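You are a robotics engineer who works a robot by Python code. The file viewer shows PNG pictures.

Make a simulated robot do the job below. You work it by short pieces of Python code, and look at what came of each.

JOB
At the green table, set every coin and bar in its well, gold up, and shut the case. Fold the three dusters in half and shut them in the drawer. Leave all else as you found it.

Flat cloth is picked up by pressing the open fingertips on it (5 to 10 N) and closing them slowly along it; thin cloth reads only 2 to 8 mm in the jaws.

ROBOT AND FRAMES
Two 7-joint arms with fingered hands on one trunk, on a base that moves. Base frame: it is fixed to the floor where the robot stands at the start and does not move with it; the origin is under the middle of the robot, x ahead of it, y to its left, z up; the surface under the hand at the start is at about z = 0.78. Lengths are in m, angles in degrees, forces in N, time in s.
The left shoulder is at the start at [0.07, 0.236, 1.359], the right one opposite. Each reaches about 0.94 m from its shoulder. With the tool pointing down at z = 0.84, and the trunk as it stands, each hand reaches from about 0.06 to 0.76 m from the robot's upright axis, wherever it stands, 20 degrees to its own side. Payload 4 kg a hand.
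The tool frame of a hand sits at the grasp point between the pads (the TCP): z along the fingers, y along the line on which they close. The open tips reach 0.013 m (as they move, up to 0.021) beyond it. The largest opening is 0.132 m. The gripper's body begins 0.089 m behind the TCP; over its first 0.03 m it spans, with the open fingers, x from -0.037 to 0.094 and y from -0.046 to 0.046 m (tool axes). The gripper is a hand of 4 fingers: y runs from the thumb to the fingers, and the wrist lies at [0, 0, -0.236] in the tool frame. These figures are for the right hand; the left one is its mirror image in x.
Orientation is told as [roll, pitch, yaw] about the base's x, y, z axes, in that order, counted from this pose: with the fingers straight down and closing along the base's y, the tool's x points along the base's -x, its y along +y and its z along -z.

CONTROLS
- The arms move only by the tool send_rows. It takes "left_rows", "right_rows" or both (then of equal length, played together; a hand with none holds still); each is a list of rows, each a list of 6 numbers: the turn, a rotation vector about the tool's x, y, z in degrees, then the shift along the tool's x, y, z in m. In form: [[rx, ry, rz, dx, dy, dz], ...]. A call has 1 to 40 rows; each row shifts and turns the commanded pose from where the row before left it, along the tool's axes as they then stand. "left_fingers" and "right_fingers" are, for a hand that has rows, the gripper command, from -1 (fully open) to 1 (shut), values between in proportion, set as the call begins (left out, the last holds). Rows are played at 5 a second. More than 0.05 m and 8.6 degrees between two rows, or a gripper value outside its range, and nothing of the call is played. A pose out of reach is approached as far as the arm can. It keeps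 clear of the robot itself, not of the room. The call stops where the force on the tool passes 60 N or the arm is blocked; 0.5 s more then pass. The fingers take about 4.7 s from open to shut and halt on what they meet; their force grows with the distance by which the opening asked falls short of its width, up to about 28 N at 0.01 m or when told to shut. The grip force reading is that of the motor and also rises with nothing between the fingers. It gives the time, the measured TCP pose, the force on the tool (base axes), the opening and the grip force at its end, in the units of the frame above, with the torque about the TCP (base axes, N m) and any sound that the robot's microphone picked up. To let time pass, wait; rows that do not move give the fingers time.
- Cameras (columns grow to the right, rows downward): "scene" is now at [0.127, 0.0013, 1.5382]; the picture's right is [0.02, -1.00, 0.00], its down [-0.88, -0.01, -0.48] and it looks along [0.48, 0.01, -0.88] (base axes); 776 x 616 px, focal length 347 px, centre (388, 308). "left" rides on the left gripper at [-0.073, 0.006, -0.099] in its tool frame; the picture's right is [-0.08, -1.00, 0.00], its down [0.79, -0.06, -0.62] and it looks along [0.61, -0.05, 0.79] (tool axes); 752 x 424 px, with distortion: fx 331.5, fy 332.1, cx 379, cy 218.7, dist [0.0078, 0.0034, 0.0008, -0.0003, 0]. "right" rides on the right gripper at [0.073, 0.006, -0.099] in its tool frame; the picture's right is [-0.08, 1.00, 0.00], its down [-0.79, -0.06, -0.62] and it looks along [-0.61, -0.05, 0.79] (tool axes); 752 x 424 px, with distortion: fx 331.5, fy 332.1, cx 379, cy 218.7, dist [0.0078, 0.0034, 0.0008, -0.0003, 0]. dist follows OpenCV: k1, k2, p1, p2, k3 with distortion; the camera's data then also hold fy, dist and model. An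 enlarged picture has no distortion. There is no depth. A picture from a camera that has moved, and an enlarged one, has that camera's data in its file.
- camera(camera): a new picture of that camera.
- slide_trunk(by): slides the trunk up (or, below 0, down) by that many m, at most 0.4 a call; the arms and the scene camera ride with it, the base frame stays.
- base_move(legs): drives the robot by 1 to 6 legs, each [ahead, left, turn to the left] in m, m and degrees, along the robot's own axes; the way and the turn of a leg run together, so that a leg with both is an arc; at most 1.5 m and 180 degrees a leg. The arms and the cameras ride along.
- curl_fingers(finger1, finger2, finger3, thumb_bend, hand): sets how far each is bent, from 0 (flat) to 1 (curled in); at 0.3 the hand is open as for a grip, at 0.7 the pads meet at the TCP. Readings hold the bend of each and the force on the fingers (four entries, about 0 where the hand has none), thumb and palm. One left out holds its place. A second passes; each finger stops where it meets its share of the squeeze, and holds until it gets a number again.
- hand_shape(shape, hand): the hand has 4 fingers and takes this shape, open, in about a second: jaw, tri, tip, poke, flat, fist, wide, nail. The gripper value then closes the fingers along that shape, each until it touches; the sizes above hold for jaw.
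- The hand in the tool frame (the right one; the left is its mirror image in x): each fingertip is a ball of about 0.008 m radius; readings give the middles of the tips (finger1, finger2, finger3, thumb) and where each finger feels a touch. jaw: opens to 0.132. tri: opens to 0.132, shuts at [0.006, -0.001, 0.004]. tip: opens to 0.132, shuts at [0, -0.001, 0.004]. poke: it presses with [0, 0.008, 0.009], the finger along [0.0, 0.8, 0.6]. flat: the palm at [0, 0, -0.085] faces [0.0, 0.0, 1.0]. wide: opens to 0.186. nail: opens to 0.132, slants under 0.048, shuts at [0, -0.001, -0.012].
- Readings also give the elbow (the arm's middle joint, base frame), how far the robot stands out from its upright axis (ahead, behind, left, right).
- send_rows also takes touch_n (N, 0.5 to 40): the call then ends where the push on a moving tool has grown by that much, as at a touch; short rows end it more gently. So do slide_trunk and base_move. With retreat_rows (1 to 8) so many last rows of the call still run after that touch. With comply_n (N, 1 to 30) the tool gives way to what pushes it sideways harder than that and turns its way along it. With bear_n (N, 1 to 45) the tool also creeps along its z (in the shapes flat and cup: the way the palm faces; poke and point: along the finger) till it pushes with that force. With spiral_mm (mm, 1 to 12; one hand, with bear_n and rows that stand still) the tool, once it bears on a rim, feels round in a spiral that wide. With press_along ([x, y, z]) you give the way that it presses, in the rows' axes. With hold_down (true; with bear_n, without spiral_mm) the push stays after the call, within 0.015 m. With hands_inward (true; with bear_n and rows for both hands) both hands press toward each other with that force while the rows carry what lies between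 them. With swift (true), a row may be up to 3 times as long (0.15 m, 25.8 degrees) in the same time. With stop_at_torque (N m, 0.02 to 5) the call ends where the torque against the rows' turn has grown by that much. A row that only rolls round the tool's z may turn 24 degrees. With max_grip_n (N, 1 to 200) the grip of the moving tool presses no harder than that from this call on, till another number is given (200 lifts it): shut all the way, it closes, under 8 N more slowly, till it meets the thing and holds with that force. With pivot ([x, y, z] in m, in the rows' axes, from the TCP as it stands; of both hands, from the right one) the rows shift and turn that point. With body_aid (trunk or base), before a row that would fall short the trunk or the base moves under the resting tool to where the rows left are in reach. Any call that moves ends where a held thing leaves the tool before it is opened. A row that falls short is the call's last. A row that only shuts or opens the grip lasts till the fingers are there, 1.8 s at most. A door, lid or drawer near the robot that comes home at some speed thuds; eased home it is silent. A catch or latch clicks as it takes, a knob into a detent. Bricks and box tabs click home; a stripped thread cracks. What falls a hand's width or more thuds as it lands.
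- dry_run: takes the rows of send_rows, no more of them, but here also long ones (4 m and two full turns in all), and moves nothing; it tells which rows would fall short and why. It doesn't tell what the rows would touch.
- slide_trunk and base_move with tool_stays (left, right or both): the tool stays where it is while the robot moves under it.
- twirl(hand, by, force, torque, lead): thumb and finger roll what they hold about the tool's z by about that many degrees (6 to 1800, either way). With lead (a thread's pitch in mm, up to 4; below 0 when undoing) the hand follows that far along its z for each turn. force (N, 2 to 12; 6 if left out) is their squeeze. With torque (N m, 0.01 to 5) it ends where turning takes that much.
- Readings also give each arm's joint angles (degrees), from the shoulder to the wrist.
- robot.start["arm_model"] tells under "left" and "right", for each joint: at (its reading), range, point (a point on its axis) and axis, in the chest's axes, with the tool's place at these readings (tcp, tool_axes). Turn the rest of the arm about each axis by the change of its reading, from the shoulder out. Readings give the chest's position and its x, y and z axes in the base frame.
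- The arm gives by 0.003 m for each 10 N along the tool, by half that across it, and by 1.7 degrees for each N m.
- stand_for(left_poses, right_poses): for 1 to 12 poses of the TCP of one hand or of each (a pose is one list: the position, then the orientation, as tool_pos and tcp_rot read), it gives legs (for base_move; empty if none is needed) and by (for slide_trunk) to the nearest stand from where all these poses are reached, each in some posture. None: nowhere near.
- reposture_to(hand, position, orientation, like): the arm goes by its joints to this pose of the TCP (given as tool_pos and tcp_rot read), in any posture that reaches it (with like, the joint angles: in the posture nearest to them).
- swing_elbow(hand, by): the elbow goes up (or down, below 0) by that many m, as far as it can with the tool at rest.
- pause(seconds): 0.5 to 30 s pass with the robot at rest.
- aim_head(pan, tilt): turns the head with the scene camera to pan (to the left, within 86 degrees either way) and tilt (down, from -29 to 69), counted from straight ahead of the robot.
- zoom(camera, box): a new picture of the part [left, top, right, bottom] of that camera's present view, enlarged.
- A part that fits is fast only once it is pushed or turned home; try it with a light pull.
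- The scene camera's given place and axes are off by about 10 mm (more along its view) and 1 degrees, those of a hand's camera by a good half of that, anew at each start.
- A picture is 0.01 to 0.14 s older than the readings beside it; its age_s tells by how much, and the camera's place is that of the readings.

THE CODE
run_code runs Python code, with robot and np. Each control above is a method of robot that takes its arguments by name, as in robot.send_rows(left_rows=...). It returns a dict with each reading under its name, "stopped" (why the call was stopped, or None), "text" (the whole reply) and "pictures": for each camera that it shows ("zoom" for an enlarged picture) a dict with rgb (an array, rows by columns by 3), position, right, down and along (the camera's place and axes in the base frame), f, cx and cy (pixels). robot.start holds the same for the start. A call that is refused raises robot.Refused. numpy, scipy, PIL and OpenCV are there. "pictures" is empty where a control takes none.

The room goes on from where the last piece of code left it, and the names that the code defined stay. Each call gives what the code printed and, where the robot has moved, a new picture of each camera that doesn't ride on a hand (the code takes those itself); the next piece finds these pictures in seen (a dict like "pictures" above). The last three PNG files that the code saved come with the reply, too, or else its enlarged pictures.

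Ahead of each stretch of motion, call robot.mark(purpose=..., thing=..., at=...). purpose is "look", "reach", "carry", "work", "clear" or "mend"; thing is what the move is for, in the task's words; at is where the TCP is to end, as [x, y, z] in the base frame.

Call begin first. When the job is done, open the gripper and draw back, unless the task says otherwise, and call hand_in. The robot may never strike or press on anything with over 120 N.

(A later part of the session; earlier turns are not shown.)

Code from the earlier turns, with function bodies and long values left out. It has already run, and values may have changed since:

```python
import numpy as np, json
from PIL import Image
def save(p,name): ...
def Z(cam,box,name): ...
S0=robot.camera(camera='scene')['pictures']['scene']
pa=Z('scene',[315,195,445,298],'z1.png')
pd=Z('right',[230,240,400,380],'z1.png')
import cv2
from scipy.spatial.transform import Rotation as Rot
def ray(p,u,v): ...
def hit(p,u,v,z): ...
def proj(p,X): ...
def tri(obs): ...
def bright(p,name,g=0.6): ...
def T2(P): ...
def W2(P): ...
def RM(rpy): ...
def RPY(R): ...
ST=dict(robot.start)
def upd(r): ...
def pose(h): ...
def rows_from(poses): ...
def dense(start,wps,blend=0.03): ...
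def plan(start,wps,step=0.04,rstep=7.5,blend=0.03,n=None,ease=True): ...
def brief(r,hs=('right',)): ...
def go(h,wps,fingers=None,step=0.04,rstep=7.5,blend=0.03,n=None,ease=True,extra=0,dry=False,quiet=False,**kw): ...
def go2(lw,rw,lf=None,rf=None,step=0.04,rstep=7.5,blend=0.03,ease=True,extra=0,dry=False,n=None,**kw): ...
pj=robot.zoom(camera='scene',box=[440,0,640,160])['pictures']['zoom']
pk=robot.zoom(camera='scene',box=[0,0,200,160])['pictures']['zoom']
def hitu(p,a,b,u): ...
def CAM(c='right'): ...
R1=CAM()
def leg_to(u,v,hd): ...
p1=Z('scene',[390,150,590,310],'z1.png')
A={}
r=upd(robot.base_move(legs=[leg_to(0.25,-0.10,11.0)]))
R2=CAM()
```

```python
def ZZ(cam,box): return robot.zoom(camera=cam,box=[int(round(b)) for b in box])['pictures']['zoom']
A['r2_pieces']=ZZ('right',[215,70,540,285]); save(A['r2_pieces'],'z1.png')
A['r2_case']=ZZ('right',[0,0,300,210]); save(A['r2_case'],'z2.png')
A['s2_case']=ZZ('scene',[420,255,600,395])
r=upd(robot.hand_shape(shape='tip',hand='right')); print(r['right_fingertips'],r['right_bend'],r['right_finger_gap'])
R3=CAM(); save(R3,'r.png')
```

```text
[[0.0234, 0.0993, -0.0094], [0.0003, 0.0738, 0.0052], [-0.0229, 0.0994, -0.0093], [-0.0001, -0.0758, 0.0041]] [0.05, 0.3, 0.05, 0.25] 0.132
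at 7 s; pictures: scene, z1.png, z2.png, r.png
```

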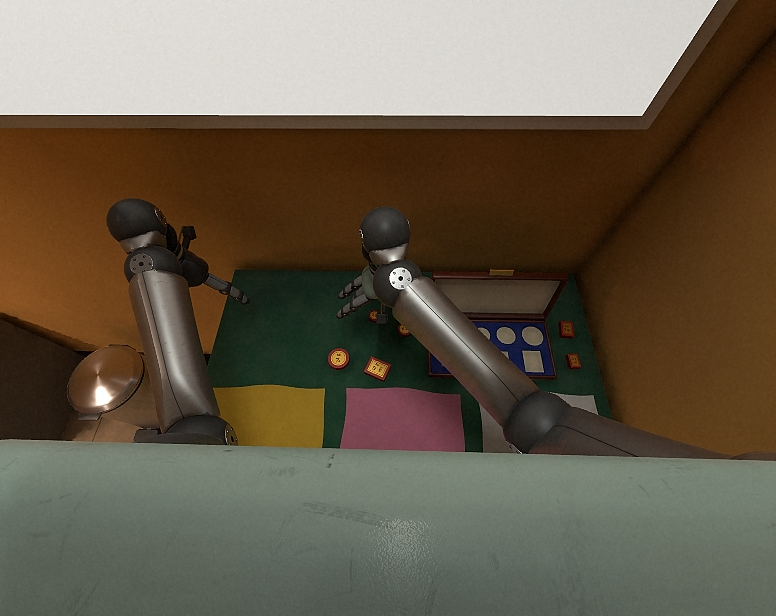

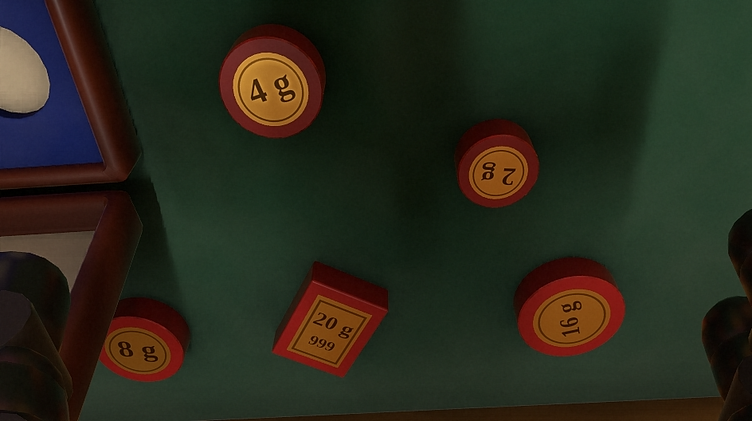

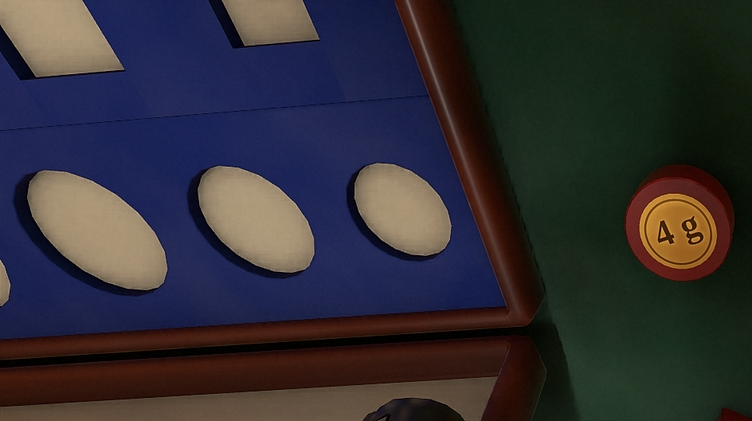

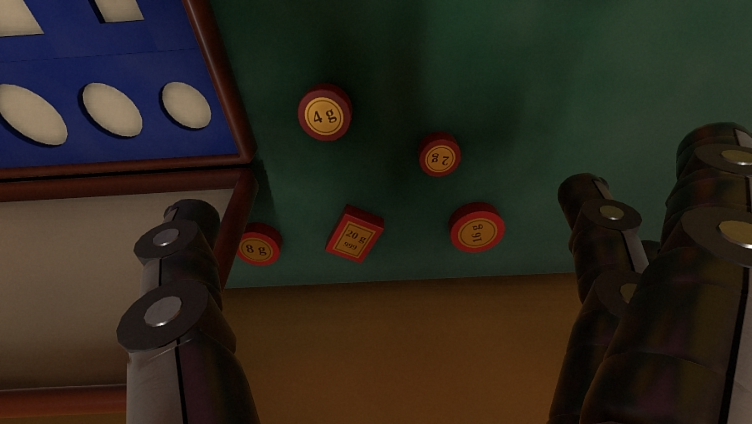

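```python
def tips_w(h='right'):
    p,R=pose(h); return [p+R@np.array(t) for t in ST[h+'_fingertips']]
def ball_outline(p,C,rad,n=60):
    d=C-p['position']; D=np.linalg.norm(d); d=d/D; a=np.cross(d,[0.3,0.2,1]); a/=np.linalg.norm(a); b=np.cross(d,a)
    t=np.linspace(0,2*np.pi,n); rr=rad*np.sqrt(1-(rad/D)**2); c=C-d*rad*rad/D
    return proj(p,c+rr*(np.cos(t)[:,None]*a+np.sin(t)[:,None]*b))
def overlay(p,curves,name,g=0.6,col=(0,255,255)):
    a=((np.asarray(p['rgb'])/255.)**g*255).astype(np.uint8).copy()
    for c in curves:
        cv2.polylines(a,[np.round(np.asarray(c)*16).astype(np.int32).reshape(-1,1,2)],False,col,1,cv2.LINE_AA,4)
    Image.fromarray(a).save(name)
tw=tips_w()
A['f_th']=ZZ('right',[120,170,290,266]); A['f_2']=ZZ('right',[510,150,680,246])
overlay(A['f_th'],[ball_outline(A['f_th'],tw[3],0.008)],'z1.png',0.45)
overlay(A['f_2'],[ball_outline(A['f_2'],tw[1],0.008)],'z2.png',0.45)
p,R=pose('right'); print(R.T@(R3['position']-p), R.T@R3['along'], R.T@R3['right'])
from scipy import ndimage as ndi
from skimage import measure
```

```text
[ 0.0731  0.0062 -0.0987] [-0.6147 -0.05    0.7872] [-0.0794  0.9968  0.0014]
Traceback (most recent call last):
  File "code12", line 19, in <module>
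    from skimage import measure
ModuleNotFoundError: No module named 'skimage'
at 7 s; pictures: z1.png, z2.png
```

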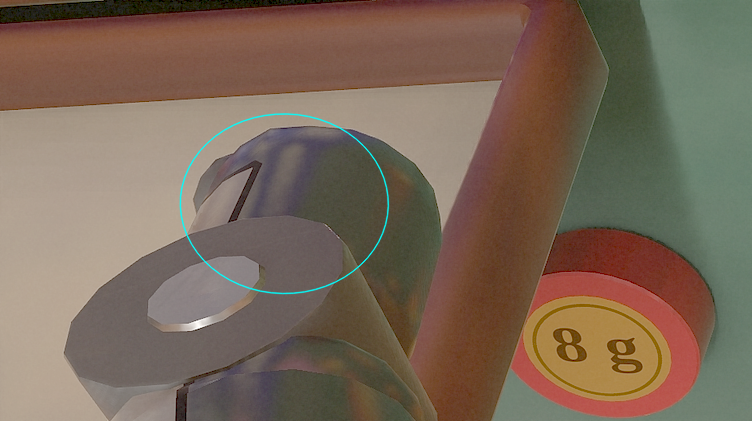

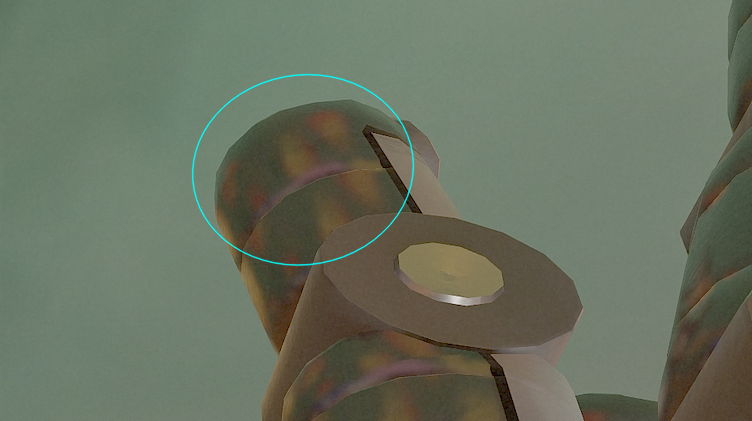

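```python
from scipy.optimize import least_squares
def gold_contours(p,minA=150):
    a=cv2.GaussianBlur(np.asarray(p['rgb']).astype(np.float32),(0,0),0.9)
    Rr,G,Bb=a[...,0]+1,a[...,1],a[...,2]
    f=G/Rr
    red=(f<0.40)&(Rr>35)&(Rr>1.8*Bb)
    m=((f>0.42)&(f<0.88)&(Bb/Rr<0.45)&(Rr>45)).astype(np.uint8)
    m=cv2.morphologyEx(m,cv2.MORPH_OPEN,np.ones((2,2),np.uint8))
    cs,_=cv2.findContours(m,cv2.RETR_EXTERNAL,cv2.CHAIN_APPROX_NONE); out=[]
    for c in cs:
        if cv2.contourArea(c)<minA: continue
        hull=cv2.convexHull(c); M=np.zeros(m.shape,np.uint8); cv2.fillPoly(M,[hull],1)
        ring=(cv2.dilate(M,np.ones((7,7),np.uint8))-cv2.dilate(M,np.ones((3,3),np.uint8)))>0
        if red[ring].mean()<0.45: continue
        c2=cv2.findContours(M,cv2.RETR_EXTERNAL,cv2.CHAIN_APPROX_NONE)[0][0][:,0,:].astype(float)
        # subpixel along normals on the green channel
        n=len(c2); tg=np.roll(c2,-4,0)-np.roll(c2,4,0); nr=np.stack([tg[:,1],-tg[:,0]],1); nr/=np.linalg.norm(nr,axis=1)[:,None]+1e-9
        if np.mean(np.sum(nr*(c2-c2.mean(0)),1))<0: nr=-nr
        s=np.linspace(-2.5,3.5,25); P=c2[:,None,:]+nr[:,None,:]*s[None,:,None]
        g=ndi.map_coordinates(G,[P[...,1],P[...,0]],order=1,mode='nearest'); d=-np.gradient(g,axis=1); d=np.clip(d-0.4*d.max(1,keepdims=True),0,None)
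        off=(d*s).sum(1)/(d.sum(1)+1e-9); Q=c2+nr*off[:,None]
        O=c2+nr*4; ok=ndi.map_coordinates(red.astype(float),[O[:,1],O[:,0]],order=1,mode='constant')>0.5
        out.append(Q[ok])
    return out
def hits(p,Q,z):
    Q=np.asarray(Q,float)
    if p.get('dist') is not None:
        K=np.array([[p['f'],0,p['cx']],[0,p.get('fy',p['f']),p['cy']],[0,0,1]]); xy=cv2.undistortPoints(Q.reshape(-1,1,2),K,np.asarray(p['dist'],float))[:,0]
    else: xy=np.stack([(Q[:,0]-p['cx'])/p['f'],(Q[:,1]-p['cy'])/p.get('fy',p['f'])],1)
    d=xy[:,:1]*p['right']+xy[:,1:]*p['down']+p['along']; return p['position']+d*((z-p['position'][2])/d[:,2])[:,None]
def fit_circle(X):
    f=lambda q: np.hypot(X[:,0]-q[0],X[:,1]-q[1])-q[2]
    c=X[:,:2].mean(0); s=least_squares(f,[*c,np.linalg.norm(X[:,:2]-c,axis=1).mean()],loss='soft_l1',f_scale=2e-4); return s.x,np.median(np.abs(s.fun))
def rect_res(X,q):
    c,s=np.cos(q[2]),np.sin(q[2]); a=(X[:,0]-q[0])*c+(X[:,1]-q[1])*s; b=-(X[:,0]-q[0])*s+(X[:,1]-q[1])*c
    return np.maximum(np.abs(a)-q[3]/2,np.abs(b)-q[4]/2)
def fit_rect(X):
    (cx,cy),(w,h),an=cv2.minAreaRect((X[:,:2]*1e4).astype(np.float32)); an=np.radians(an)
    if w<h: w,h,an=h,w,an+np.pi/2
    s=least_squares(lambda q:rect_res(X,q),[cx/1e4,cy/1e4,an,w/1e4,h/1e4],loss='soft_l1',f_scale=2e-4,x_scale=[1e-3,1e-3,0.05,1e-3,1e-3]); q=s.x; q[2]=(q[2]+np.pi/2)%np.pi-np.pi/2
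    return q,np.median(np.abs(s.fun))
def labels(p,z,show=True):
    res=[]
    for Q in gold_contours(p):
        if len(Q)<25: continue
        X=hits(p,Q,z); c,e1=fit_circle(X); q,e2=fit_rect(X)
        if e1<e2: res.append(dict(kind='c',xy=c[:2],d=2*c[2],e=e1,Q=Q))
        else: res.append(dict(kind='r',xy=q[:2],ang=np.degrees(q[2]),L=q[3],W=q[4],e=e2,Q=Q))
        if show: print('  ',{k:(np.round(v,4) if k!='kind' else v) for k,v in res[-1].items() if k!='Q'},'uv',T2(res[-1]['xy']))
    return res
for n,p in [('scene0',pa),('r1',A['r_pieces']),('r2',A['r2_pieces']),('r0',pd),('s1',p1),('s2',A['s2_case'])]:
    print(n); labels(p,0.792)
```

```text
scene0
   {'kind': 'r', 'xy': array([0.6301, 0.0487]), 'ang': np.float64(78.0796), 'L': np.float64(0.0383), 'W': np.float64(0.0286), 'e': np.float64(0.0)} uv [ 0.6279 -0.0724]
   {'kind': 'c', 'xy': array([0.6341, 0.1409]), 'd': np.float64(0.0348), 'e': np.float64(0.0001)} uv [0.6494 0.0173]
   {'kind': 'c', 'xy': array([0.739 , 0.0072]), 'd': np.float64(0.0241), 'e': np.float64(0.0001)} uv [ 0.7268 -0.134 ]
   {'kind': 'c', 'xy': array([0.7588, 0.0858]), 'd': np.float64(0.0203), 'e': np.float64(0.0001)} uv [ 0.7613 -0.0606]
   {'kind': 'c', 'xy': array([0.8206, 0.1304]), 'd': np.float64(0.0312), 'e': np.float64(0.0001)} uv [ 0.8304 -0.0286]
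   {'kind': 'r', 'xy': array([0.8412, 0.0319]), 'ang': np.float64(-20.1907), 'L': np.float64(0.0343), 'W': np.float64(0.024), 'e': np.float64(0.0)} uv [ 0.8318 -0.1292]
   {'kind': 'r', 'xy': array([ 0.8583, -0.038 ]), 'ang': np.float64(-0.7676), 'L': np.float64(0.0416), 'W': np.float64(0.0026), 'e': np.float64(0.0004)} uv [ 0.8353 -0.201 ]
r1
   {'kind': 'r', 'xy': array([0.8389, 0.0616]), 'ang': np.float64(-19.9616), 'L': np.float64(0.0344), 'W': np.float64(0.0246), 'e': np.float64(0.0001)} uv [ 0.8352 -0.0996]
   {'kind': 'c', 'xy': array([2.2691, 0.2041]), 'd': np.float64(2.9756), 'e': np.float64(0.0002)} uv [ 2.2664 -0.2327]
   {'kind': 'c', 'xy': array([ 0.7666, -0.1214]), 'd': np.float64(0.3554), 'e': np.float64(0.0002)} uv [ 0.7293 -0.2655]
   {'kind': 'c', 'xy': array([0.8189, 0.1617]), 'd': np.float64(0.0318), 'e': np.float64(0.0001)} uv [0.8347 0.0025]
   {'kind': 'c', 'xy': array([0.7564, 0.1159]), 'd': np.float64(0.0208), 'e': np.float64(0.0)} uv [ 0.7646 -0.0306]
   {'kind': 'c', 'xy': array([0.7361, 0.0355]), 'd': np.float64(0.0245), 'e': np.float64(0.0001)} uv [ 0.7294 -0.1056]
   {'kind': 'r', 'xy': array([0.6262, 0.0771]), 'ang': np.float64(78.1604), 'L': np.float64(0.0392), 'W': np.float64(0.0289), 'e': np.float64(0.0)} uv [ 0.6295 -0.0438]
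   {'kind': 'c', 'xy': array([0.6305, 0.1717]), 'd': np.float64(0.0356), 'e': np.float64(0.0001)} uv [0.6517 0.0482]
   {'kind': 'r', 'xy': array([0.6127, 0.0529]), 'ang': np.float64(-10.3829), 'L': np.float64(0.0406), 'W': np.float64(0.0006), 'e': np.float64(0.0001)} uv [ 0.6115 -0.065 ]
r2
   {'kind': 'c', 'xy': array([ 0.8527, -0.0187]), 'd': np.float64(0.0281), 'e': np.float64(0.0)} uv [ 0.8334 -0.1811]
   {'kind': 'r', 'xy': array([0.8318, 0.0631]), 'ang': np.float64(-20.1515), 'L': np.float64(0.0345), 'W': np.float64(0.0246), 'e': np.float64(0.0)} uv [ 0.8286 -0.0967]
   {'kind': 'c', 'xy': array([0.8118, 0.1636]), 'd': np.float64(0.0318), 'e': np.float64(0.0)} uv [0.8281 0.0057]
   {'kind': 'r', 'xy': array([ 0.786 , -0.0411]), 'ang': np.float64(-79.4478), 'L': np.float64(0.0372), 'W': np.float64(0.0106), 'e': np.float64(0.0001)} uv [ 0.7637 -0.1903]
   {'kind': 'c', 'xy': array([0.7491, 0.1176]), 'd': np.float64(0.0208), 'e': np.float64(0.0)} uv [ 0.7577 -0.0275]
   {'kind': 'c', 'xy': array([0.7286, 0.0369]), 'd': np.float64(0.0245), 'e': np.float64(0.0)} uv [ 0.7222 -0.1027]
r0
   {'kind': 'r', 'xy': array([ 0.8199, -0.3411]), 'ang': np.float64(4.2909), 'L': np.float64(0.0302), 'W': np.float64(0.0205), 'e': np.float64(0.0)} uv [ 0.7397 -0.4912]
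   {'kind': 'r', 'xy': array([ 0.7401, -0.3552]), 'ang': np.float64(14.0025), 'L': np.float64(0.0253), 'W': np.float64(0.0162), 'e': np.float64(0.0)} uv [ 0.6588 -0.4899]
s1
   {'kind': 'r', 'xy': array([ 0.744 , -0.3845]), 'ang': np.float64(14.17), 'L': np.float64(0.0252), 'W': np.float64(0.0158), 'e': np.float64(0.0001)} uv [ 0.657  -0.5194]
   {'kind': 'r', 'xy': array([ 0.8232, -0.3716]), 'ang': np.float64(3.7292), 'L': np.float64(0.0297), 'W': np.float64(0.0205), 'e': np.float64(0.0001)} uv [ 0.7372 -0.5219]
   {'kind': 'r', 'xy': array([ 0.9889, -0.1685]), 'ang': np.float64(-78.4906), 'L': np.float64(0.2532), 'W': np.float64(0.0043), 'e': np.float64(0.0003)} uv [ 0.9386 -0.3541]
s2
   {'kind': 'r', 'xy': array([ 0.7423, -0.3781]), 'ang': np.float64(13.0844), 'L': np.float64(0.0247), 'W': np.float64(0.0161), 'e': np.float64(0.0001)} uv [ 0.6565 -0.5128]
   {'kind': 'r', 'xy': array([ 0.8212, -0.3651]), 'ang': np.float64(3.6752), 'L': np.float64(0.0296), 'W': np.float64(0.0203), 'e': np.float64(0.0)} uv [ 0.7364 -0.515 ]
at 7 s; pictures: none, as the robot has not moved
```

```python
def gv(g): return float(np.clip(1-2*g/0.132,-1,1))
def P3(u,v,z): return W2([u,v,z])
def mk(purpose,thing,at): robot.mark(purpose=purpose,thing=thing,at=[float(round(x,4)) for x in at])
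YAW=11.0
mk('reach','2 g coin',P3(0.757,-0.030,0.805))
r=go('right',[(P3(0.757,-0.030,0.845),[0,0,YAW])],fingers=gv(0.046),step=0.008)
print(r['right_fingertips'],r['right_bend'])
R4=CAM(); save(R4,'r.png')
A['r4']=ZZ('right',[230,80,530,250]); tw4=tips_w()
overlay(A['r4'],[ball_outline(A['r4'],tw4[3],0.008),ball_outline(A['r4'],tw4[1],0.008)],'z1.png',0.5)
labels(R4,0.792); print(); labels(A['r4'],0.792);
```

```text
t 9.8 stopped: None
  right pos [0.7356, 0.0959, 0.869] rot [0.1, 0.1, 11.3] F [-0.1, 0.0, -0.1] gap 0.052 grip 9.7 elbow [0.513, -0.1661, 1.053]
[[0.023, 0.1032, -0.0126], [0.0009, 0.0314, 0.0046], [-0.0231, 0.1034, -0.0127], [-0.0003, -0.0381, 0.0039]] [0.0, 0.56, 0.0, 0.53]
   {'kind': 'c', 'xy': array([ 0.8527, -0.0188]), 'd': np.float64(0.0284), 'e': np.float64(0.0001)} uv [ 0.8335 -0.1812]
   {'kind': 'r', 'xy': array([0.8321, 0.0632]), 'ang': np.float64(-19.9281), 'L': np.float64(0.0346), 'W': np.float64(0.0248), 'e': np.float64(0.0001)} uv [ 0.8288 -0.0968]
   {'kind': 'c', 'xy': array([0.8123, 0.164 ]), 'd': np.float64(0.0321), 'e': np.float64(0.0001)} uv [0.8287 0.006 ]
   {'kind': 'c', 'xy': array([0.7493, 0.1177]), 'd': np.float64(0.0211), 'e': np.float64(0.0)} uv [ 0.758  -0.0275]
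   {'kind': 'c', 'xy': array([0.7287, 0.0367]), 'd': np.float64(0.0247), 'e': np.float64(0.0)} uv [ 0.7223 -0.103 ]

   {'kind': 'r', 'xy': array([0.8382, 0.0611]), 'ang': np.float64(69.8078), 'L': np.float64(0.0247), 'W': np.float64(0.0468), 'e': np.float64(0.0)} uv [ 0.8345 -0.1   ]
   {'kind': 'c', 'xy': array([0.8126, 0.1642]), 'd': np.float64(0.0321), 'e': np.float64(0.0)} uv [0.829  0.0061]
   {'kind': 'c', 'xy': array([0.7495, 0.1179]), 'd': np.float64(0.0209), 'e': np.float64(0.0)} uv [ 0.7582 -0.0273]
   {'kind': 'c', 'xy': array([0.7288, 0.0368]), 'd': np.float64(0.0246), 'e': np.float64(0.0)} uv [ 0.7224 -0.1029]
at 10 s; pictures: scene, r.png, z1.png
```

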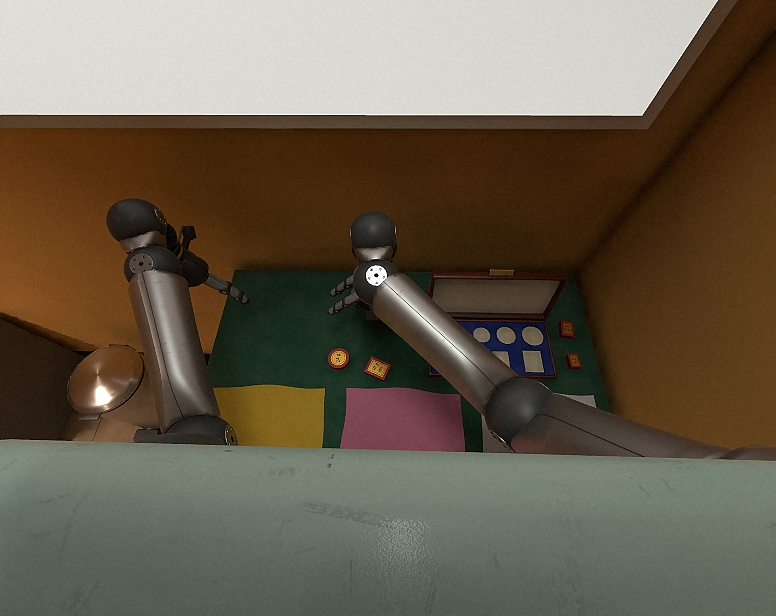

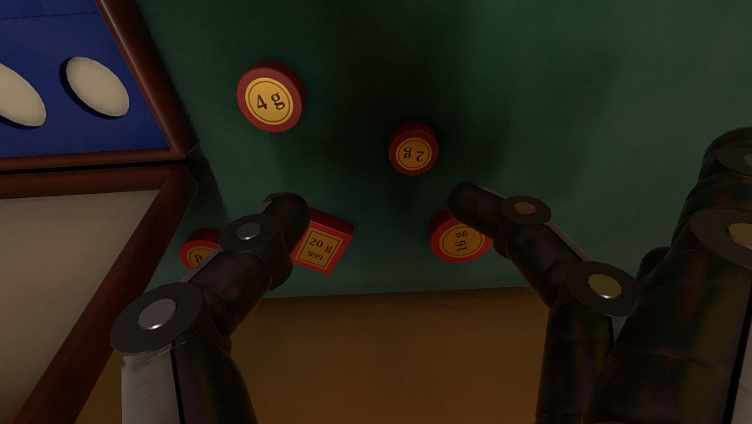

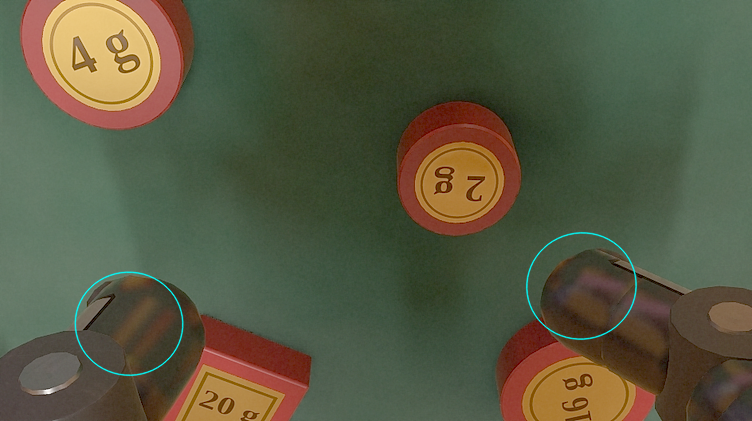

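```python
print(r['text'])
pl=plan((np.array([0.7187,0.0713,0.9007]),RM([0,0.1,11.4])),[(P3(0.757,-0.030,0.845),[0,0,YAW])],0.008)
print(np.array(rows_from(pl))); print(pl[-1][0])
```

```text
time: 9.8
left_tool_pos: [0.6629, 0.4573, 0.8956]
left_tcp_rot: [-0.1, 0.2, 10.9]
left_force: [0.2, 0.2, -0.1]
left_torque: [-0.05, 0.03, -0.01]
left_finger_gap: 0.1318
left_grip_force: 0.1
left_shape: jaw
left_bend: [0.3, 0.3, 0.3, 0.3]
left_finger forces: [0.1, 0.0, 0.0, 0.0, 0.1, 0.1]
left_fingertips: [[-0.0231, 0.0735, 0.0054], [-0.0011, 0.0745, 0.0043], [0.0236, 0.0735, 0.0048], [0.0, -0.0754, 0.0043]]
left_joint angles: [12.1, 5.9, 22.3, 98.8, 2.1, -112.2, 64.9]
left_elbow: [0.377, 0.262, 1.0281]
right_tool_pos: [0.7356, 0.0959, 0.869]
right_tcp_rot: [0.1, 0.1, 11.3]
right_force: [-0.1, 0.0, -0.1]
right_torque: [0.0, -0.01, 0.0]
right_finger_gap: 0.052
right_grip_force: 9.7
right_shape: tip
right_bend: [0.0, 0.56, 0.0, 0.53]
right_finger forces: [0.0, 0.0, 0.1, 0.0, 0.0, 0.1]
right_fingertips: [[0.023, 0.1032, -0.0126], [0.0009, 0.0314, 0.0046], [-0.0231, 0.1034, -0.0127], [-0.0003, -0.0381, 0.0039]]
right_joint angles: [22.8, -8.3, -46.1, 81.1, 40.8, -106.7, -84.1]
right_elbow: [0.513, -0.1661, 1.053]
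right hand out of reach, approached as far as the arm can: row 7 (row 7: the arm would meet the robot's body; short by 0.008 m and 0.0 degrees)
right joints allow a turn about the tool's z of: [280.0, 0.0]
trunk travel left (down, up): [-0.838, 0.102]
robot x, y, heading: [0.2625, -0.0449, 11.2]
stands out: [0.59, 0.29, 0.5, 0.3]
chest position: [0.2674, -0.0465, 1.3581]
chest axes: [[0.9813, 0.1924, -0.0028], [-0.1924, 0.9813, -0.0012], [0.0025, 0.0017, 1.0]]
head pan, tilt: [0.9, 61.2]
[[-0.     -0.0052  0.0207 -0.002   0.0019  0.0029]
 [-0.     -0.0104  0.0415 -0.004   0.0038  0.0058]
 [-0.     -0.0104  0.0415 -0.004   0.0038  0.0058]
 [-0.     -0.0104  0.0415 -0.004   0.0038  0.0058]
 [-0.     -0.0104  0.0415 -0.004   0.0038  0.0058]
 [-0.     -0.0104  0.0415 -0.0039  0.0038  0.0058]
 [-0.     -0.0104  0.0415 -0.0039  0.0038  0.0058]
 [-0.     -0.0104  0.0415 -0.0039  0.0038  0.0058]
 [-0.     -0.0104  0.0415 -0.0039  0.0038  0.0058]
 [-0.     -0.0083  0.0332 -0.0031  0.0031  0.0046]
 [-0.     -0.0036  0.0145 -0.0014  0.0013  0.002 ]]
[0.7488 0.115  0.845 ]
at 10 s; pictures: none, as the robot has not moved
```

```python
def brief(r,hs=('right',)):
    print('t',r.get('time'),'stopped:',r.get('stopped'))
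    for h in hs:
        print(' ',h,'uvz',T2(r[h+'_tool_pos']),'rot',r[h+'_tcp_rot'],'F',r[h+'_force'],'gap',r[h+'_finger_gap'],'grip',r[h+'_grip_force'],'elb',np.round(T2(r[h+'_elbow']),3),'q',r[h+'_joint angles'])
    for ln in r['text'].split('\n'):
        k=ln.split(':')[0]
        if k not in robot.start and not k.startswith(('left_','right_')) and ln.strip(): print('  !!',ln)
AM=robot.start['arm_model']
def fk(h,q):
    m=AM[h]; R=np.eye(3); t=np.zeros(3); pts=[];axs=[]
    for i in range(7):
        a=np.array(m['axis'][i]); p=np.array(m['point'][i]); pts.append(R@p+t); axs.append(R@a)
        Ri=Rot.from_rotvec(a/np.linalg.norm(a)*np.radians(q[i]-m['at'][i])).as_matrix()
        t=R@(p-Ri@p)+t; R=R@Ri
    return R@np.array(m['tcp'])+t, R@np.array(m['tool_axes']).T, np.array(pts), np.array(axs)
def chest(): return np.array(ST['chest position']), np.array(ST['chest axes']).T
def ik(h,p,R,q0,ch=None,fix=None):
    c,C=ch or chest(); pl=C.T@(np.array(p)-c); Rl=C.T@R; q=np.array(q0,float)
    for it in range(60):
        t,Rt,pts,axs=fk(h,q); e=np.concatenate([pl-t,Rot.from_matrix(Rl@Rt.T).as_rotvec()*0.3])
        J=np.vstack([np.cross(axs,t-pts).T,axs.T*0.3])
        if fix is not None:
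            row=np.zeros(7); row[fix[0]]=0.3; J=np.vstack([J,row]); e=np.append(e,0.3*np.radians(fix[1]-q[fix[0]]))
        if np.linalg.norm(e)<1e-5: break
        dq=np.degrees(J.T@np.linalg.solve(J@J.T+1e-5*np.eye(len(e)),e)); q+=dq*min(1,8/np.abs(dq).max())
    return q,np.linalg.norm(e),T2(c+C@fk(h,q)[2][3])
c_,C_=chest(); t,Rt,pts,_=fk('right',ST['right_joint angles']); print(c_+C_@t,RPY(C_@Rt),c_+C_@pts[3])
tg=dict(c2=(0.757,-0.03),c16=(0.829,0.003),c24=(0.645,0.045),b50=(0.623,-0.047),b20=(0.829,-0.1),w1=(0.712,-0.19),w5=(0.712,-0.405),b10=(0.738,-0.491),b5=(0.658,-0.489))
for k,(u,v) in tg.items():
    for j2 in (-5,0,8,15):
        q,e,el=ik('right',P3(u,v,0.80),RM([0,0,11]),ST['right_joint angles'],fix=(1,j2)); print(k,j2,np.round(q),round(e,4),np.round(el,3))
```

```text
[0.7332 0.0952 0.8705] [ 0.0333 -0.0321 11.3228] [ 0.5129 -0.165   1.0531]
c2 -5 [ 19. -10. -31.  72. -24. -91. -33.] 0.0336 [ 0.455 -0.257  1.046]
c2 0 [ 15.  -7. -38.  80.   3. -92. -54.] 0.0548 [ 0.432 -0.271  1.034]
c2 8 [ 14.  -3. -46.  86.  25. -95. -69.] 0.0872 [ 0.427 -0.29   1.029]
c2 15 [ 13.   0. -48.  91.  25. -96. -66.] 0.1138 [ 0.421 -0.311  1.025]
c16 -5 [ 55.  -9. -63.  35. -70. -44.  27.] 0.0485 [ 0.605 -0.252  1.174]
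c16 0 [ 58.  -5. -74.  40. -73. -33.  36.] 0.0765 [ 0.615 -0.274  1.182]
c16 8 [ 24.  -7. -34.  71. -39. -87. -17.] 0.1169 [ 0.484 -0.272  1.057]
c16 15 [ 17.  -5. -41.  84.   9. -95. -57.] 0.1545 [ 0.444 -0.281  1.037]
c24 -5 [ 10.  -9. -53.  83.   9. -94. -46.] 0.0325 [ 0.398 -0.254  1.028]
c24 0 [  9.  -6. -55.  86.  10. -94. -45.] 0.0507 [ 0.394 -0.269  1.024]
c24 8 [ 10.  -2. -60.  92.  26. -95. -56.] 0.0818 [ 0.396 -0.293  1.021]
c24 15 [  9.   2. -63.  95.  17. -94. -44.] 0.1052 [ 0.391 -0.314  1.018]
b50 -5 [  2.  -5. -37.  94. -19. -99. -34.] 0.0 [ 0.356 -0.283  1.015]
b50 0 [  8.  -0. -55.  93.  37. -99. -72.] 0.0045 [ 0.384 -0.304  1.017]
b50 8 [  30.    5.  -83.   84.  107. -119. -115.] 0.0524 [ 0.497 -0.33   1.058]
b50 15 [  41.   10.  -97.   80.  118. -131. -117.] 0.114 [ 0.544 -0.365  1.093]
b20 -5 [ 48.  -5. -39.  37. -69. -63.   9.] 0.0 [ 0.592 -0.282  1.146]
b20 0 [ 62.  -1. -84.  41. -72. -22.  37.] 0.0124 [ 0.629 -0.297  1.201]
b20 8 [ 18.  -4. -33.  80.   9. -93. -66.] 0.0885 [ 0.451 -0.293  1.038]
b20 15 [ 17.  -1. -39.  86.  25. -96. -76.] 0.1199 [ 0.443 -0.306  1.033]
w1 -5 [  4.  -5. -12.  93. -27. -99. -52.] 0.0 [ 0.375 -0.296  1.016]
w1 0 [  5.  -0. -24.  94.  14. -99. -80.] 0.0 [ 0.379 -0.32   1.015]
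w1 8 [  27.    8.  -60.   77.  102. -117. -137.] 0.0 [ 0.489 -0.354  1.054]
w1 15 [  43.   15.  -89.   71.  120. -141. -134.] 0.0226 [ 0.553 -0.39   1.106]
w5 -5 [   5.   -5.   24.   95.  -40. -100.  -74.] 0.0 [ 0.379 -0.315  1.015]
w5 0 [   1.    0.   11.   98.   -1.  -99. -100.] 0.0 [ 0.359 -0.338  1.012]
w5 8 [   4.    8.   -6.   94.   50. -101. -134.] 0.0 [ 0.376 -0.378  1.017]
w5 15 [  10.   15.  -19.   87.   82. -108. -155.] 0.0 [ 0.41  -0.413  1.031]
b10 -5 [  38.   -5.   75.   60. -116. -134.  -37.] 0.0 [ 0.543 -0.332  1.09 ]
b10 0 [  15.    0.   37.   83.  -59. -100.  -68.] 0.0043 [ 0.436 -0.354  1.03 ]
b10 8 [  11.    8.    7.   84.   49.  -99. -147.] 0.0 [ 0.417 -0.385  1.028]
b10 15 [  20.   15.   -8.   70.   97. -107. -184.] 0.0 [ 0.464 -0.418  1.053]
b5 -5 [   0.   -5.   34.  101.  -26. -100.  -98.] 0.0 [ 0.348 -0.32   1.011]
b5 0 [  -3.    0.   22.  102.    8.  -99. -120.] 0.0 [ 0.33  -0.344  1.01 ]
b5 8 [  -3.    8.    9.   99.   48. -101. -145.] 0.0 [ 0.335 -0.386  1.014]
b5 15 [   0.   15.   -1.   95.   73. -106. -161.] 0.0 [ 0.352 -0.422  1.023]
at 10 s; pictures: none, as the robot has not moved
```

```python
mk('reach','2 g coin',ST['right_tool_pos'])
r=upd(robot.base_move(legs=[[0,0,15]],tool_stays='right')); brief(r,('left','right')); print(r['robot x, y, heading'],r['stands out'])
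def short(r): return ' | '.join(l for l in r['text'].split('\n') if 'fingertips at' not in l)[:260]
for k,(u,v) in tg.items():
    print(k,short(go('right',[(P3(u,v,0.86),[0,0,11]),(P3(u,v,0.795),[0,0,11])],dry=True)))
R5=CAM(); save(R5,'r.png'); labels(R5,0.792);
```

```text
t 12.7 stopped: None
  left uvz [0.613  0.4339 0.8956] rot [-0.1, 0.2, 25.9] F [0.3, 0.0, -0.4] gap 0.1318 grip 0.0 elb [0.341 0.219 1.028] q [12.1, 5.9, 22.4, 98.7, 2.1, -112.2, 64.8]
  right uvz [ 0.7407 -0.0464  0.8692] rot [0.0, 0.1, 11.0] F [-0.1, -0.2, 0.2] gap 0.046 grip 0.1 elb [ 0.513 -0.289  1.037] q [18.9, 6.3, -41.8, 94.5, 50.3, -112.4, -83.7]
[0.2635, -0.0504, 26.2] [0.59, 0.29, 0.5, 0.32]
c2 every row is in reach
c16 every row is in reach
c24 every row is in reach
b50 every row is in reach
b20 every row is in reach
w1 every row is in reach
w5 every row is in reach
b10 every row is in reach
b5 every row is in reach
   {'kind': 'r', 'xy': array([ 1.124 , -0.2789]), 'ang': np.float64(-36.1353), 'L': np.float64(0.0844), 'W': np.float64(0.0003), 'e': np.float64(0.0001)} uv [ 1.0502 -0.4882]
   {'kind': 'c', 'xy': array([ 0.852 , -0.0183]), 'd': np.float64(0.0284), 'e': np.float64(0.0001)} uv [ 0.8328 -0.1806]
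   {'kind': 'r', 'xy': array([0.8326, 0.0673]), 'ang': np.float64(-20.2406), 'L': np.float64(0.0347), 'W': np.float64(0.0168), 'e': np.float64(0.0)} uv [ 0.8302 -0.0928]
   {'kind': 'c', 'xy': array([0.8113, 0.1643]), 'd': np.float64(0.0323), 'e': np.float64(0.0001)} uv [0.8278 0.0065]
   {'kind': 'c', 'xy': array([0.7485, 0.1179]), 'd': np.float64(0.0211), 'e': np.float64(0.0)} uv [ 0.7573 -0.0271]
   {'kind': 'c', 'xy': array([0.728 , 0.0369]), 'd': np.float64(0.0247), 'e': np.float64(0.0)} uv [ 0.7216 -0.1026]
at 13 s; pictures: scene, r.png
```

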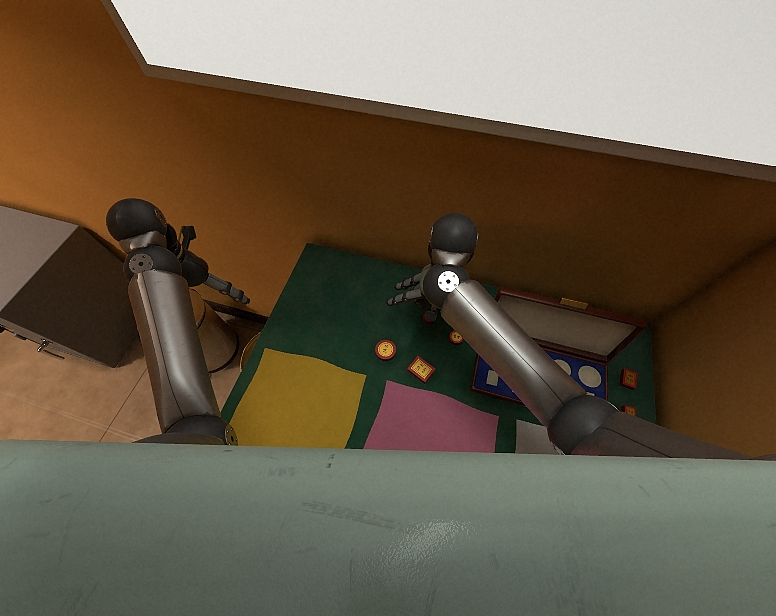

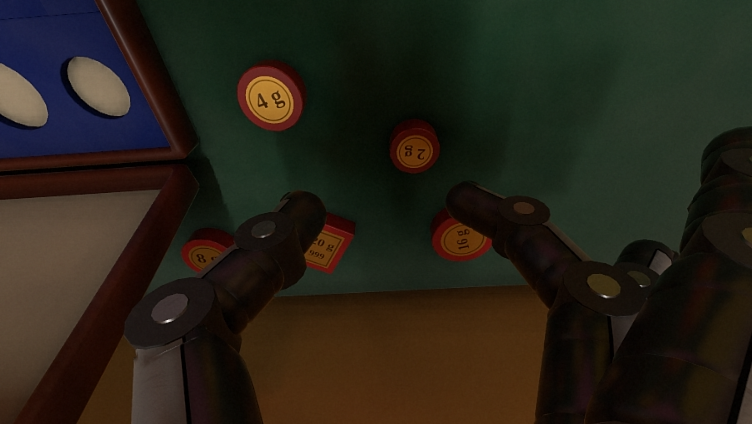

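```python
print(ST['right_fingertips'])
tw5=tips_w(); 
A['g_th']=ZZ('right',[240,175,366,246]); A['g_2']=ZZ('right',[420,165,546,236])
overlay(A['g_th'],[ball_outline(A['g_th'],tw5[3],0.008)],'z1.png',0.4)
overlay(A['g_2'],[ball_outline(A['g_2'],tw5[1],0.008)],'z2.png',0.4)
A['r5']=ZZ('right',[220,40,520,209]); A['r5w']=ZZ('right',[0,0,250,200])
```

```text
[[0.0229, 0.1024, -0.0118], [0.0009, 0.0314, 0.0046], [-0.0227, 0.0986, -0.0074], [0.0003, -0.0333, 0.0039]]
at 13 s; pictures: z1.png, z2.png
```

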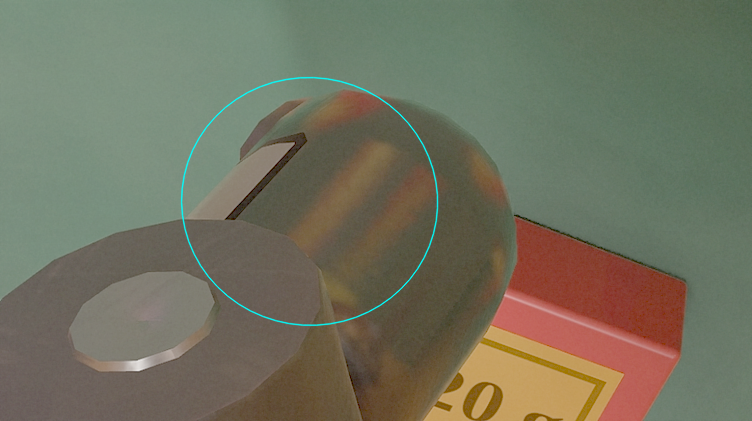

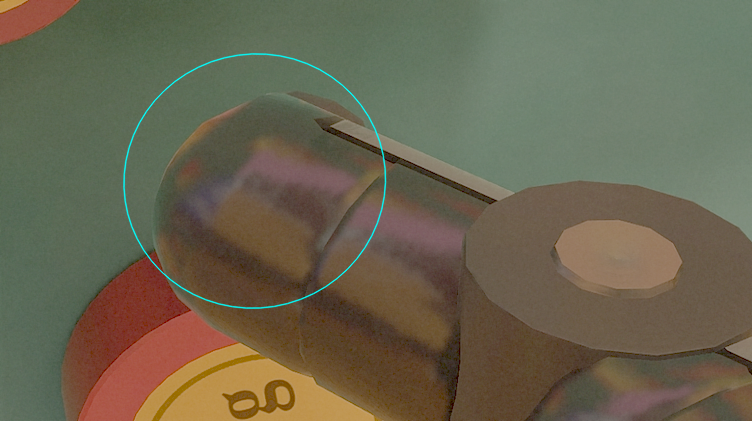

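```python
r=go('right',[(P3(0.755,-0.030,0.822),[0,0,YAW])],step=0.02)
A['r6']=ZZ('right',[150,30,530,244]); R6=CAM(); save(R6,'r.png')
CAL=np.array([0,0,0,-0.0028,-0.0024,0.0])   # rotvec (cam axes), translation (cam axes)
def cor(p,cal=None):
    cal=CAL if cal is None else cal
    M=np.stack([p['right'],p['down'],p['along']],1).astype(float); u_,_,vt=np.linalg.svd(M); M=u_@vt
    q=dict(p); q['position']=np.asarray(p['position'],float)+M@cal[3:]; M2=M@Rot.from_rotvec(cal[:3]).as_matrix()
    q['right'],q['down'],q['along']=M2.T; return q
PC=dict(c2=(0.757,-0.030),c4=(0.721,-0.105),c16=(0.827,0.003),b20=(0.827,-0.1),c8=(0.831,-0.184),c24=(0.645,0.043),b50=(0.623,-0.047),b5=(0.657,-0.492),b10=(0.737,-0.494))
def collect(p,names=None,z=0.792):
    out={}
    for o in labels(cor(p),z,False):
        uv=T2(o['xy'])
        for k,c in PC.items():
            if np.hypot(*(uv-np.array(c)))<0.012 and (o['kind']=='c')==(k[0]=='c') and o['e']<2e-4 and (names is None or k in names): out[k]=o
    return out
VIEWS=[(A['r2_pieces'],0),(A['r4'],0),(A['r5'],1),(A['r6'],1)]
obs=[(i,k,o['Q'][::3]) for i,(p,g) in enumerate(VIEWS) for k,o in collect(p).items() if k[0]=='c']
print([(i,k,len(Q)) for i,k,Q in obs])
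names=sorted({k for _,k,_ in obs})
def resid(x):
    cal=CAL.copy(); cal[:3]=x[:3]; cal[3:]=CAL[3:]-np.cross(x[:3],[0,-0.005,0.126]); z=x[3]; out=[]
    for i,k,Q in obs:
        j=7+3*names.index(k); X=hits(cor(VIEWS[i][0],cal),Q,z)
        if VIEWS[i][1]==0: X=X+np.array([x[4],x[5],0])
        out.append((np.hypot(X[:,0]-x[j],X[:,1]-x[j+1])-x[j+2]-x[6]/VIEWS[i][0]['f'])/2e-4/np.sqrt(len(Q)/6))
    out.append(x[:3]/0.01); out.append(x[4:6]/0.002); out.append([x[6]/0.03])
    return np.concatenate(out)
x0=np.concatenate([[0,0,0,0.792,0,0,0]]+[[*W2(PC[k]),0.012] for k in names])
s=least_squares(resid,x0,x_scale=0.001); cov=np.linalg.inv(s.jac.T@s.jac)
print(np.degrees(s.x[:3]),s.x[3:7],np.sqrt(np.diag(cov))[:7],s.cost)
for j,k in enumerate(names): print(k,T2(s.x[7+3*j:9+3*j]),2*s.x[9+3*j])
```

```text
t 13.9 stopped: None
  right uvz [ 0.7549 -0.0303  0.8213] rot [0.0, 0.1, 10.9] F [0.0, -0.2, 0.1] gap 0.046 grip 0.1 elb [ 0.494 -0.25   1.035] q [17.3, -1.2, -35.6, 83.2, 48.6, -102.0, -88.2]
  !! right joints allow a turn about the tool's z of: [280.0, -140.0]
[(0, 'c8', 50), (0, 'c16', 63), (0, 'c2', 53), (0, 'c4', 67), (1, 'c16', 38), (1, 'c2', 80), (1, 'c4', 88), (2, 'c2', 81), (2, 'c4', 111), (3, 'c2', 81), (3, 'c4', 109)]
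[-1.2707  0.619  -0.7817] [ 0.7954 -0.0007  0.0003  0.0027] [0.0028 0.0025 0.0055 0.0005 0.0001 0.0001 0.0295] 16.69135008110702
c16 [0.8241 0.0045] 0.0317219909734118
c2 [ 0.7544 -0.0298] 0.020507156788195546
c4 [ 0.7206 -0.1039] 0.02396550528731497
c8 [ 0.833  -0.1803] 0.02818816664854719
at 14 s; pictures: scene, r.png
```

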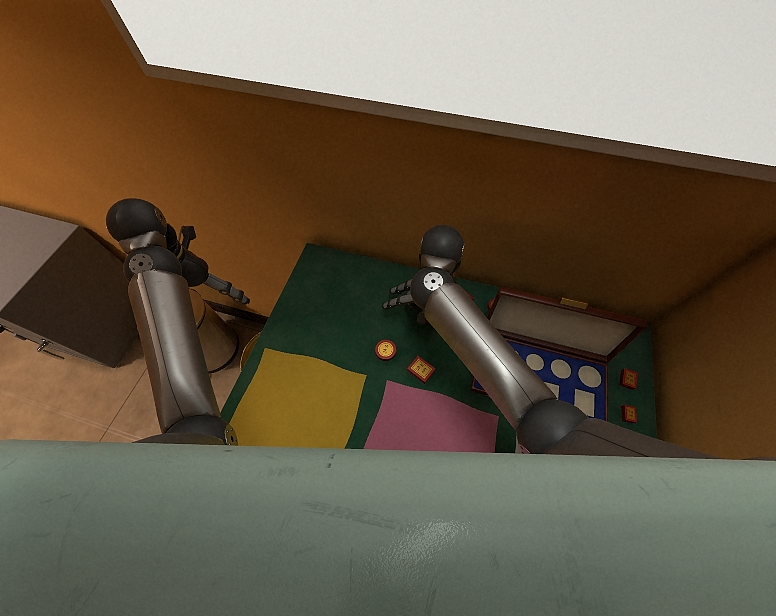

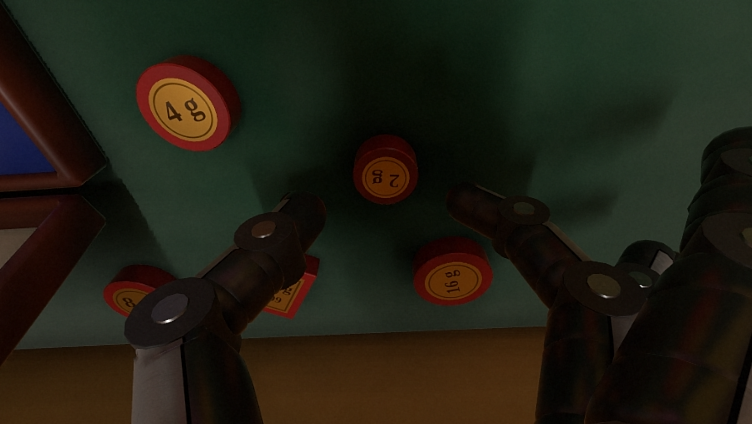

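```python
def mkcal(rv): return np.concatenate([rv,np.array([-0.0028,-0.0024,0])-np.cross(rv,[0,-0.005,0.126])])
CAL=mkcal(s.x[:3]); print(CAL); ZT=0.7954
def edge_pts(mask,feat,minA=200,pick=None):
    cs,_=cv2.findContours(mask.astype(np.uint8),cv2.RETR_EXTERNAL,cv2.CHAIN_APPROX_NONE); out=[]
    for c in cs:
        if cv2.contourArea(c)<minA: continue
        if pick is not None and cv2.pointPolygonTest(c,(float(pick[0]),float(pick[1])),False)<0: continue
        c2=c[:,0,:].astype(float); tg=np.roll(c2,-3,0)-np.roll(c2,3,0); nr=np.stack([tg[:,1],-tg[:,0]],1); nr/=np.linalg.norm(nr,axis=1)[:,None]+1e-9
        if np.mean(np.sum(nr*(c2-c2.mean(0)),1))<0: nr=-nr
        s_=np.linspace(-2.5,3.5,25); P=c2[:,None,:]+nr[:,None,:]*s_[None,:,None]
        g=ndi.map_coordinates(feat,[P[...,1],P[...,0]],order=1,mode='nearest'); d=-np.gradient(g,axis=1); d=np.clip(d-0.4*d.max(1,keepdims=True),0,None)
        Q=c2+nr*((d*s_).sum(1)/(d.sum(1)+1e-9))[:,None]; H,W=mask.shape
        ok=(c2[:,0]>2)&(c2[:,0]<W-3)&(c2[:,1]>2)&(c2[:,1]<H-3); out.append((Q[ok],nr[ok]))
    return out
def chans(p): 
    a=cv2.GaussianBlur(np.asarray(p['rgb']).astype(np.float32),(0,0),0.8); return a[...,0],a[...,1],a[...,2]
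def sdf(k,X,g):
    if k[0] in 'cw': return np.hypot(X[:,0]-g[0],X[:,1]-g[1])-g[2]/2
    return rect_res(X,g)
def silhouette(p,k,o,zt):
    Rr,G,Bb=chans(p); m=(Rr>1.25*G+2)&(Rr>12); m=ndi.binary_fill_holes(m)
    Q,_=edge_pts(m,Rr-G,pick=proj(p,[*o['xy'],zt]))[0]
    def f(x):
        g=[*o['xy'],x[1]] if k[0]=='c' else [*o['xy'],np.radians(o['ang']),x[1],x[2]]
        X0=hits(p,Q,zt); X1=hits(p,Q,zt-x[0]); return np.min([sdf(k,X0+(X1-X0)*t,g) for t in np.linspace(0,1,15)],0)
    x0=[0.013,o['d']/0.73] if k[0]=='c' else [0.013,o['L']+0.01,o['W']+0.01]
    s_=least_squares(f,x0,loss='cauchy',f_scale=2e-4,x_scale=1e-3); return s_.x,np.median(np.abs(s_.fun))
for nm in ('r2_pieces','r5','r6','r_pieces'):
    for k,o in collect(A[nm],z=ZT).items():
        try: print(nm,k,T2(o['xy']),np.round([o.get('d',0),o.get('L',0),o.get('W',0),o.get('ang',0)],4),silhouette(cor(A[nm]),k,o,ZT))
        except Exception as e: print(nm,k,'x',e)
for k,o in collect(pd,z=ZT).items(): print(k,T2(o['xy']),o['L'],o['W'],o['ang'],silhouette(cor(pd),k,o,ZT))
def well_edges(p):
    Rr,G,Bb=chans(p); m=(Rr>Bb*1.02)&(G>0.7*Rr)&(G<1.02*Rr)&(Rr>30)&(Bb>0.45*Rr); m=cv2.morphologyEx(m.astype(np.uint8),cv2.MORPH_OPEN,np.ones((3,3),np.uint8))
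    out=[]
    for Q,nr in edge_pts(m,Rr):
        if len(Q)<20: continue
        O=Q+nr*3; b=ndi.map_coordinates(Bb,[O[:,1],O[:,0]],order=1,mode='nearest'); r_=ndi.map_coordinates(Rr,[O[:,1],O[:,0]],order=1,mode='nearest')
        ok=b>1.15*r_
        if ok.mean()>0.25 and ok.sum()>20: out.append(Q[ok])
    return out
def well_res(p,k,Q,g,zr,dep): return np.maximum(sdf(k,hits(p,Q,zr),g),sdf(k,hits(p,Q,zr-dep),g))
for nm in ('case','s2_case','r2_case','r5w'):
    p=cor(A[nm]) if nm[0]=='r' else A[nm]
    for Q in well_edges(p):
        X=hits(p,Q,0.795); c,e1=fit_circle(X); q,e2=fit_rect(X)
        print(nm,len(Q),('c',T2(c[:2]),round(2*c[2],4)) if e1<e2 else ('r',T2(q[:2]),round(np.degrees(q[2]),1),q[3:]))
```

```text
[-0.0222  0.0108 -0.0136 -0.0041 -0.0052 -0.0001]
r2_pieces c8 [ 0.8336 -0.1807] [0.0282 0.     0.     0.    ] (array([0.014 , 0.0379]), np.float64(0.027580334651503453))
r2_pieces b20 [ 0.8271 -0.0972] [  0.       0.0347   0.0244 -19.0551] (array([0.0145, 0.0437, 0.0338]), np.float64(8.752709037867026e-05))
r2_pieces c16 [0.8247 0.004 ] [0.0318 0.     0.     0.    ] (array([0.014, 0.043]), np.float64(4.7455125886049915e-05))
r2_pieces c2 [ 0.755  -0.0303] [0.0205 0.     0.     0.    ] (array([0.0137, 0.0278]), np.float64(6.977739002832911e-05))
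r2_pieces c4 [ 0.7212 -0.1046] [0.024 0.    0.    0.   ] (array([0.0136, 0.0329]), np.float64(6.870594036577013e-05))
r5 c2 [ 0.7542 -0.0297] [0.0205 0.     0.     0.    ] (array([0.0136, 0.0279]), np.float64(6.301048226766207e-05))
r5 c4 [ 0.7205 -0.1038] [0.024 0.    0.    0.   ] (array([0.0139, 0.0327]), np.float64(7.512496701333679e-05))
r6 c2 [ 0.7545 -0.03  ] [0.0205 0.     0.     0.    ] (array([0.0137, 0.0279]), np.float64(6.953466072264457e-05))
r6 c4 [ 0.7206 -0.1039] [0.024 0.    0.    0.   ] (array([0.0139, 0.0325]), np.float64(6.897583741919538e-05))
r_pieces c2 [ 0.766 -0.028] [0.0211 0.     0.     0.    ] (array([0.0139, 0.0284]), np.float64(8.498546603545251e-05))
r_pieces c4 [ 0.7314 -0.1041] [0.025 0.    0.    0.   ] (array([0.0141, 0.0333]), np.float64(7.783875808696147e-05))
r_pieces b50 [ 0.6271 -0.0437] [ 0.      0.0389  0.0294 79.1329] (array([0.0146, 0.0502, 0.0398]), np.float64(5.254995014543698e-05))
r_pieces c24 [0.6475 0.0486] [0.0366 0.     0.     0.    ] (array([0.0139, 0.0494]), np.float64(0.17609759799791858))
b10 [ 0.7437 -0.4908] 0.031432363754656446 0.02063140652001161 4.83097583860051 (array([0.0149, 0.0385, 0.0281]), np.float64(0.00016049738966246885))
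b5 [ 0.6603 -0.4894] 0.025824334929772385 0.016245711420816565 14.320111545167078 (array([0.0147, 0.0319, 0.0214]), np.float64(0.0001195712540460539))
case 221 ('r', array([ 0.5332, -0.3708]), np.float64(-75.0), array([0.1602, 0.0846]))
case 181 ('r', array([ 0.65  , -0.2281]), np.float64(10.6), array([0.0307, 0.0227]))
case 222 ('r', array([ 0.6502, -0.2869]), np.float64(10.6), array([0.0369, 0.0285]))
case 260 ('r', array([ 0.6505, -0.3519]), np.float64(10.6), array([0.043 , 0.0343]))
case 298 ('r', array([ 0.6507, -0.4232]), np.float64(10.6), array([0.0492, 0.0401]))
case 138 ('c', array([ 0.7126, -0.2161]), np.float64(0.0272))
case 162 ('c', array([ 0.7128, -0.2627]), np.float64(0.0322))
case 187 ('c', array([ 0.7131, -0.3145]), np.float64(0.0373))
case 209 ('c', array([ 0.7134, -0.3714]), np.float64(0.0423))
case 233 ('c', array([ 0.7137, -0.4337]), np.float64(0.0473))
s2_case 331 ('r', array([ 0.6517, -0.4171]), np.float64(10.4), array([0.0506, 0.0403]))
s2_case 217 ('c', array([ 0.7146, -0.3656]), np.float64(0.0433))
s2_case 243 ('c', array([ 0.7144, -0.4275]), np.float64(0.0483))
r2_case 39 ('c', array([ 0.7128, -0.3461]), np.float64(0.0481))
r2_case 353 ('c', array([ 0.712, -0.285]), np.float64(0.0362))
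r2_case 308 ('c', array([ 0.7111, -0.2336]), np.float64(0.032))
r2_case 266 ('c', array([ 0.7102, -0.1873]), np.float64(0.0277))
r2_case 152 ('r', array([ 0.6598, -0.2003]), np.float64(-78.1), array([0.0205, 0.0097]))
r2_case 200 ('r', array([ 0.6606, -0.2585]), np.float64(-78.3), array([0.0253, 0.0161]))
r5w 311 ('c', array([ 0.7106, -0.2325]), np.float64(0.0309))
r5w 345 ('c', array([ 0.7096, -0.1864]), np.float64(0.0269))
at 14 s; pictures: none, as the robot has not moved
```

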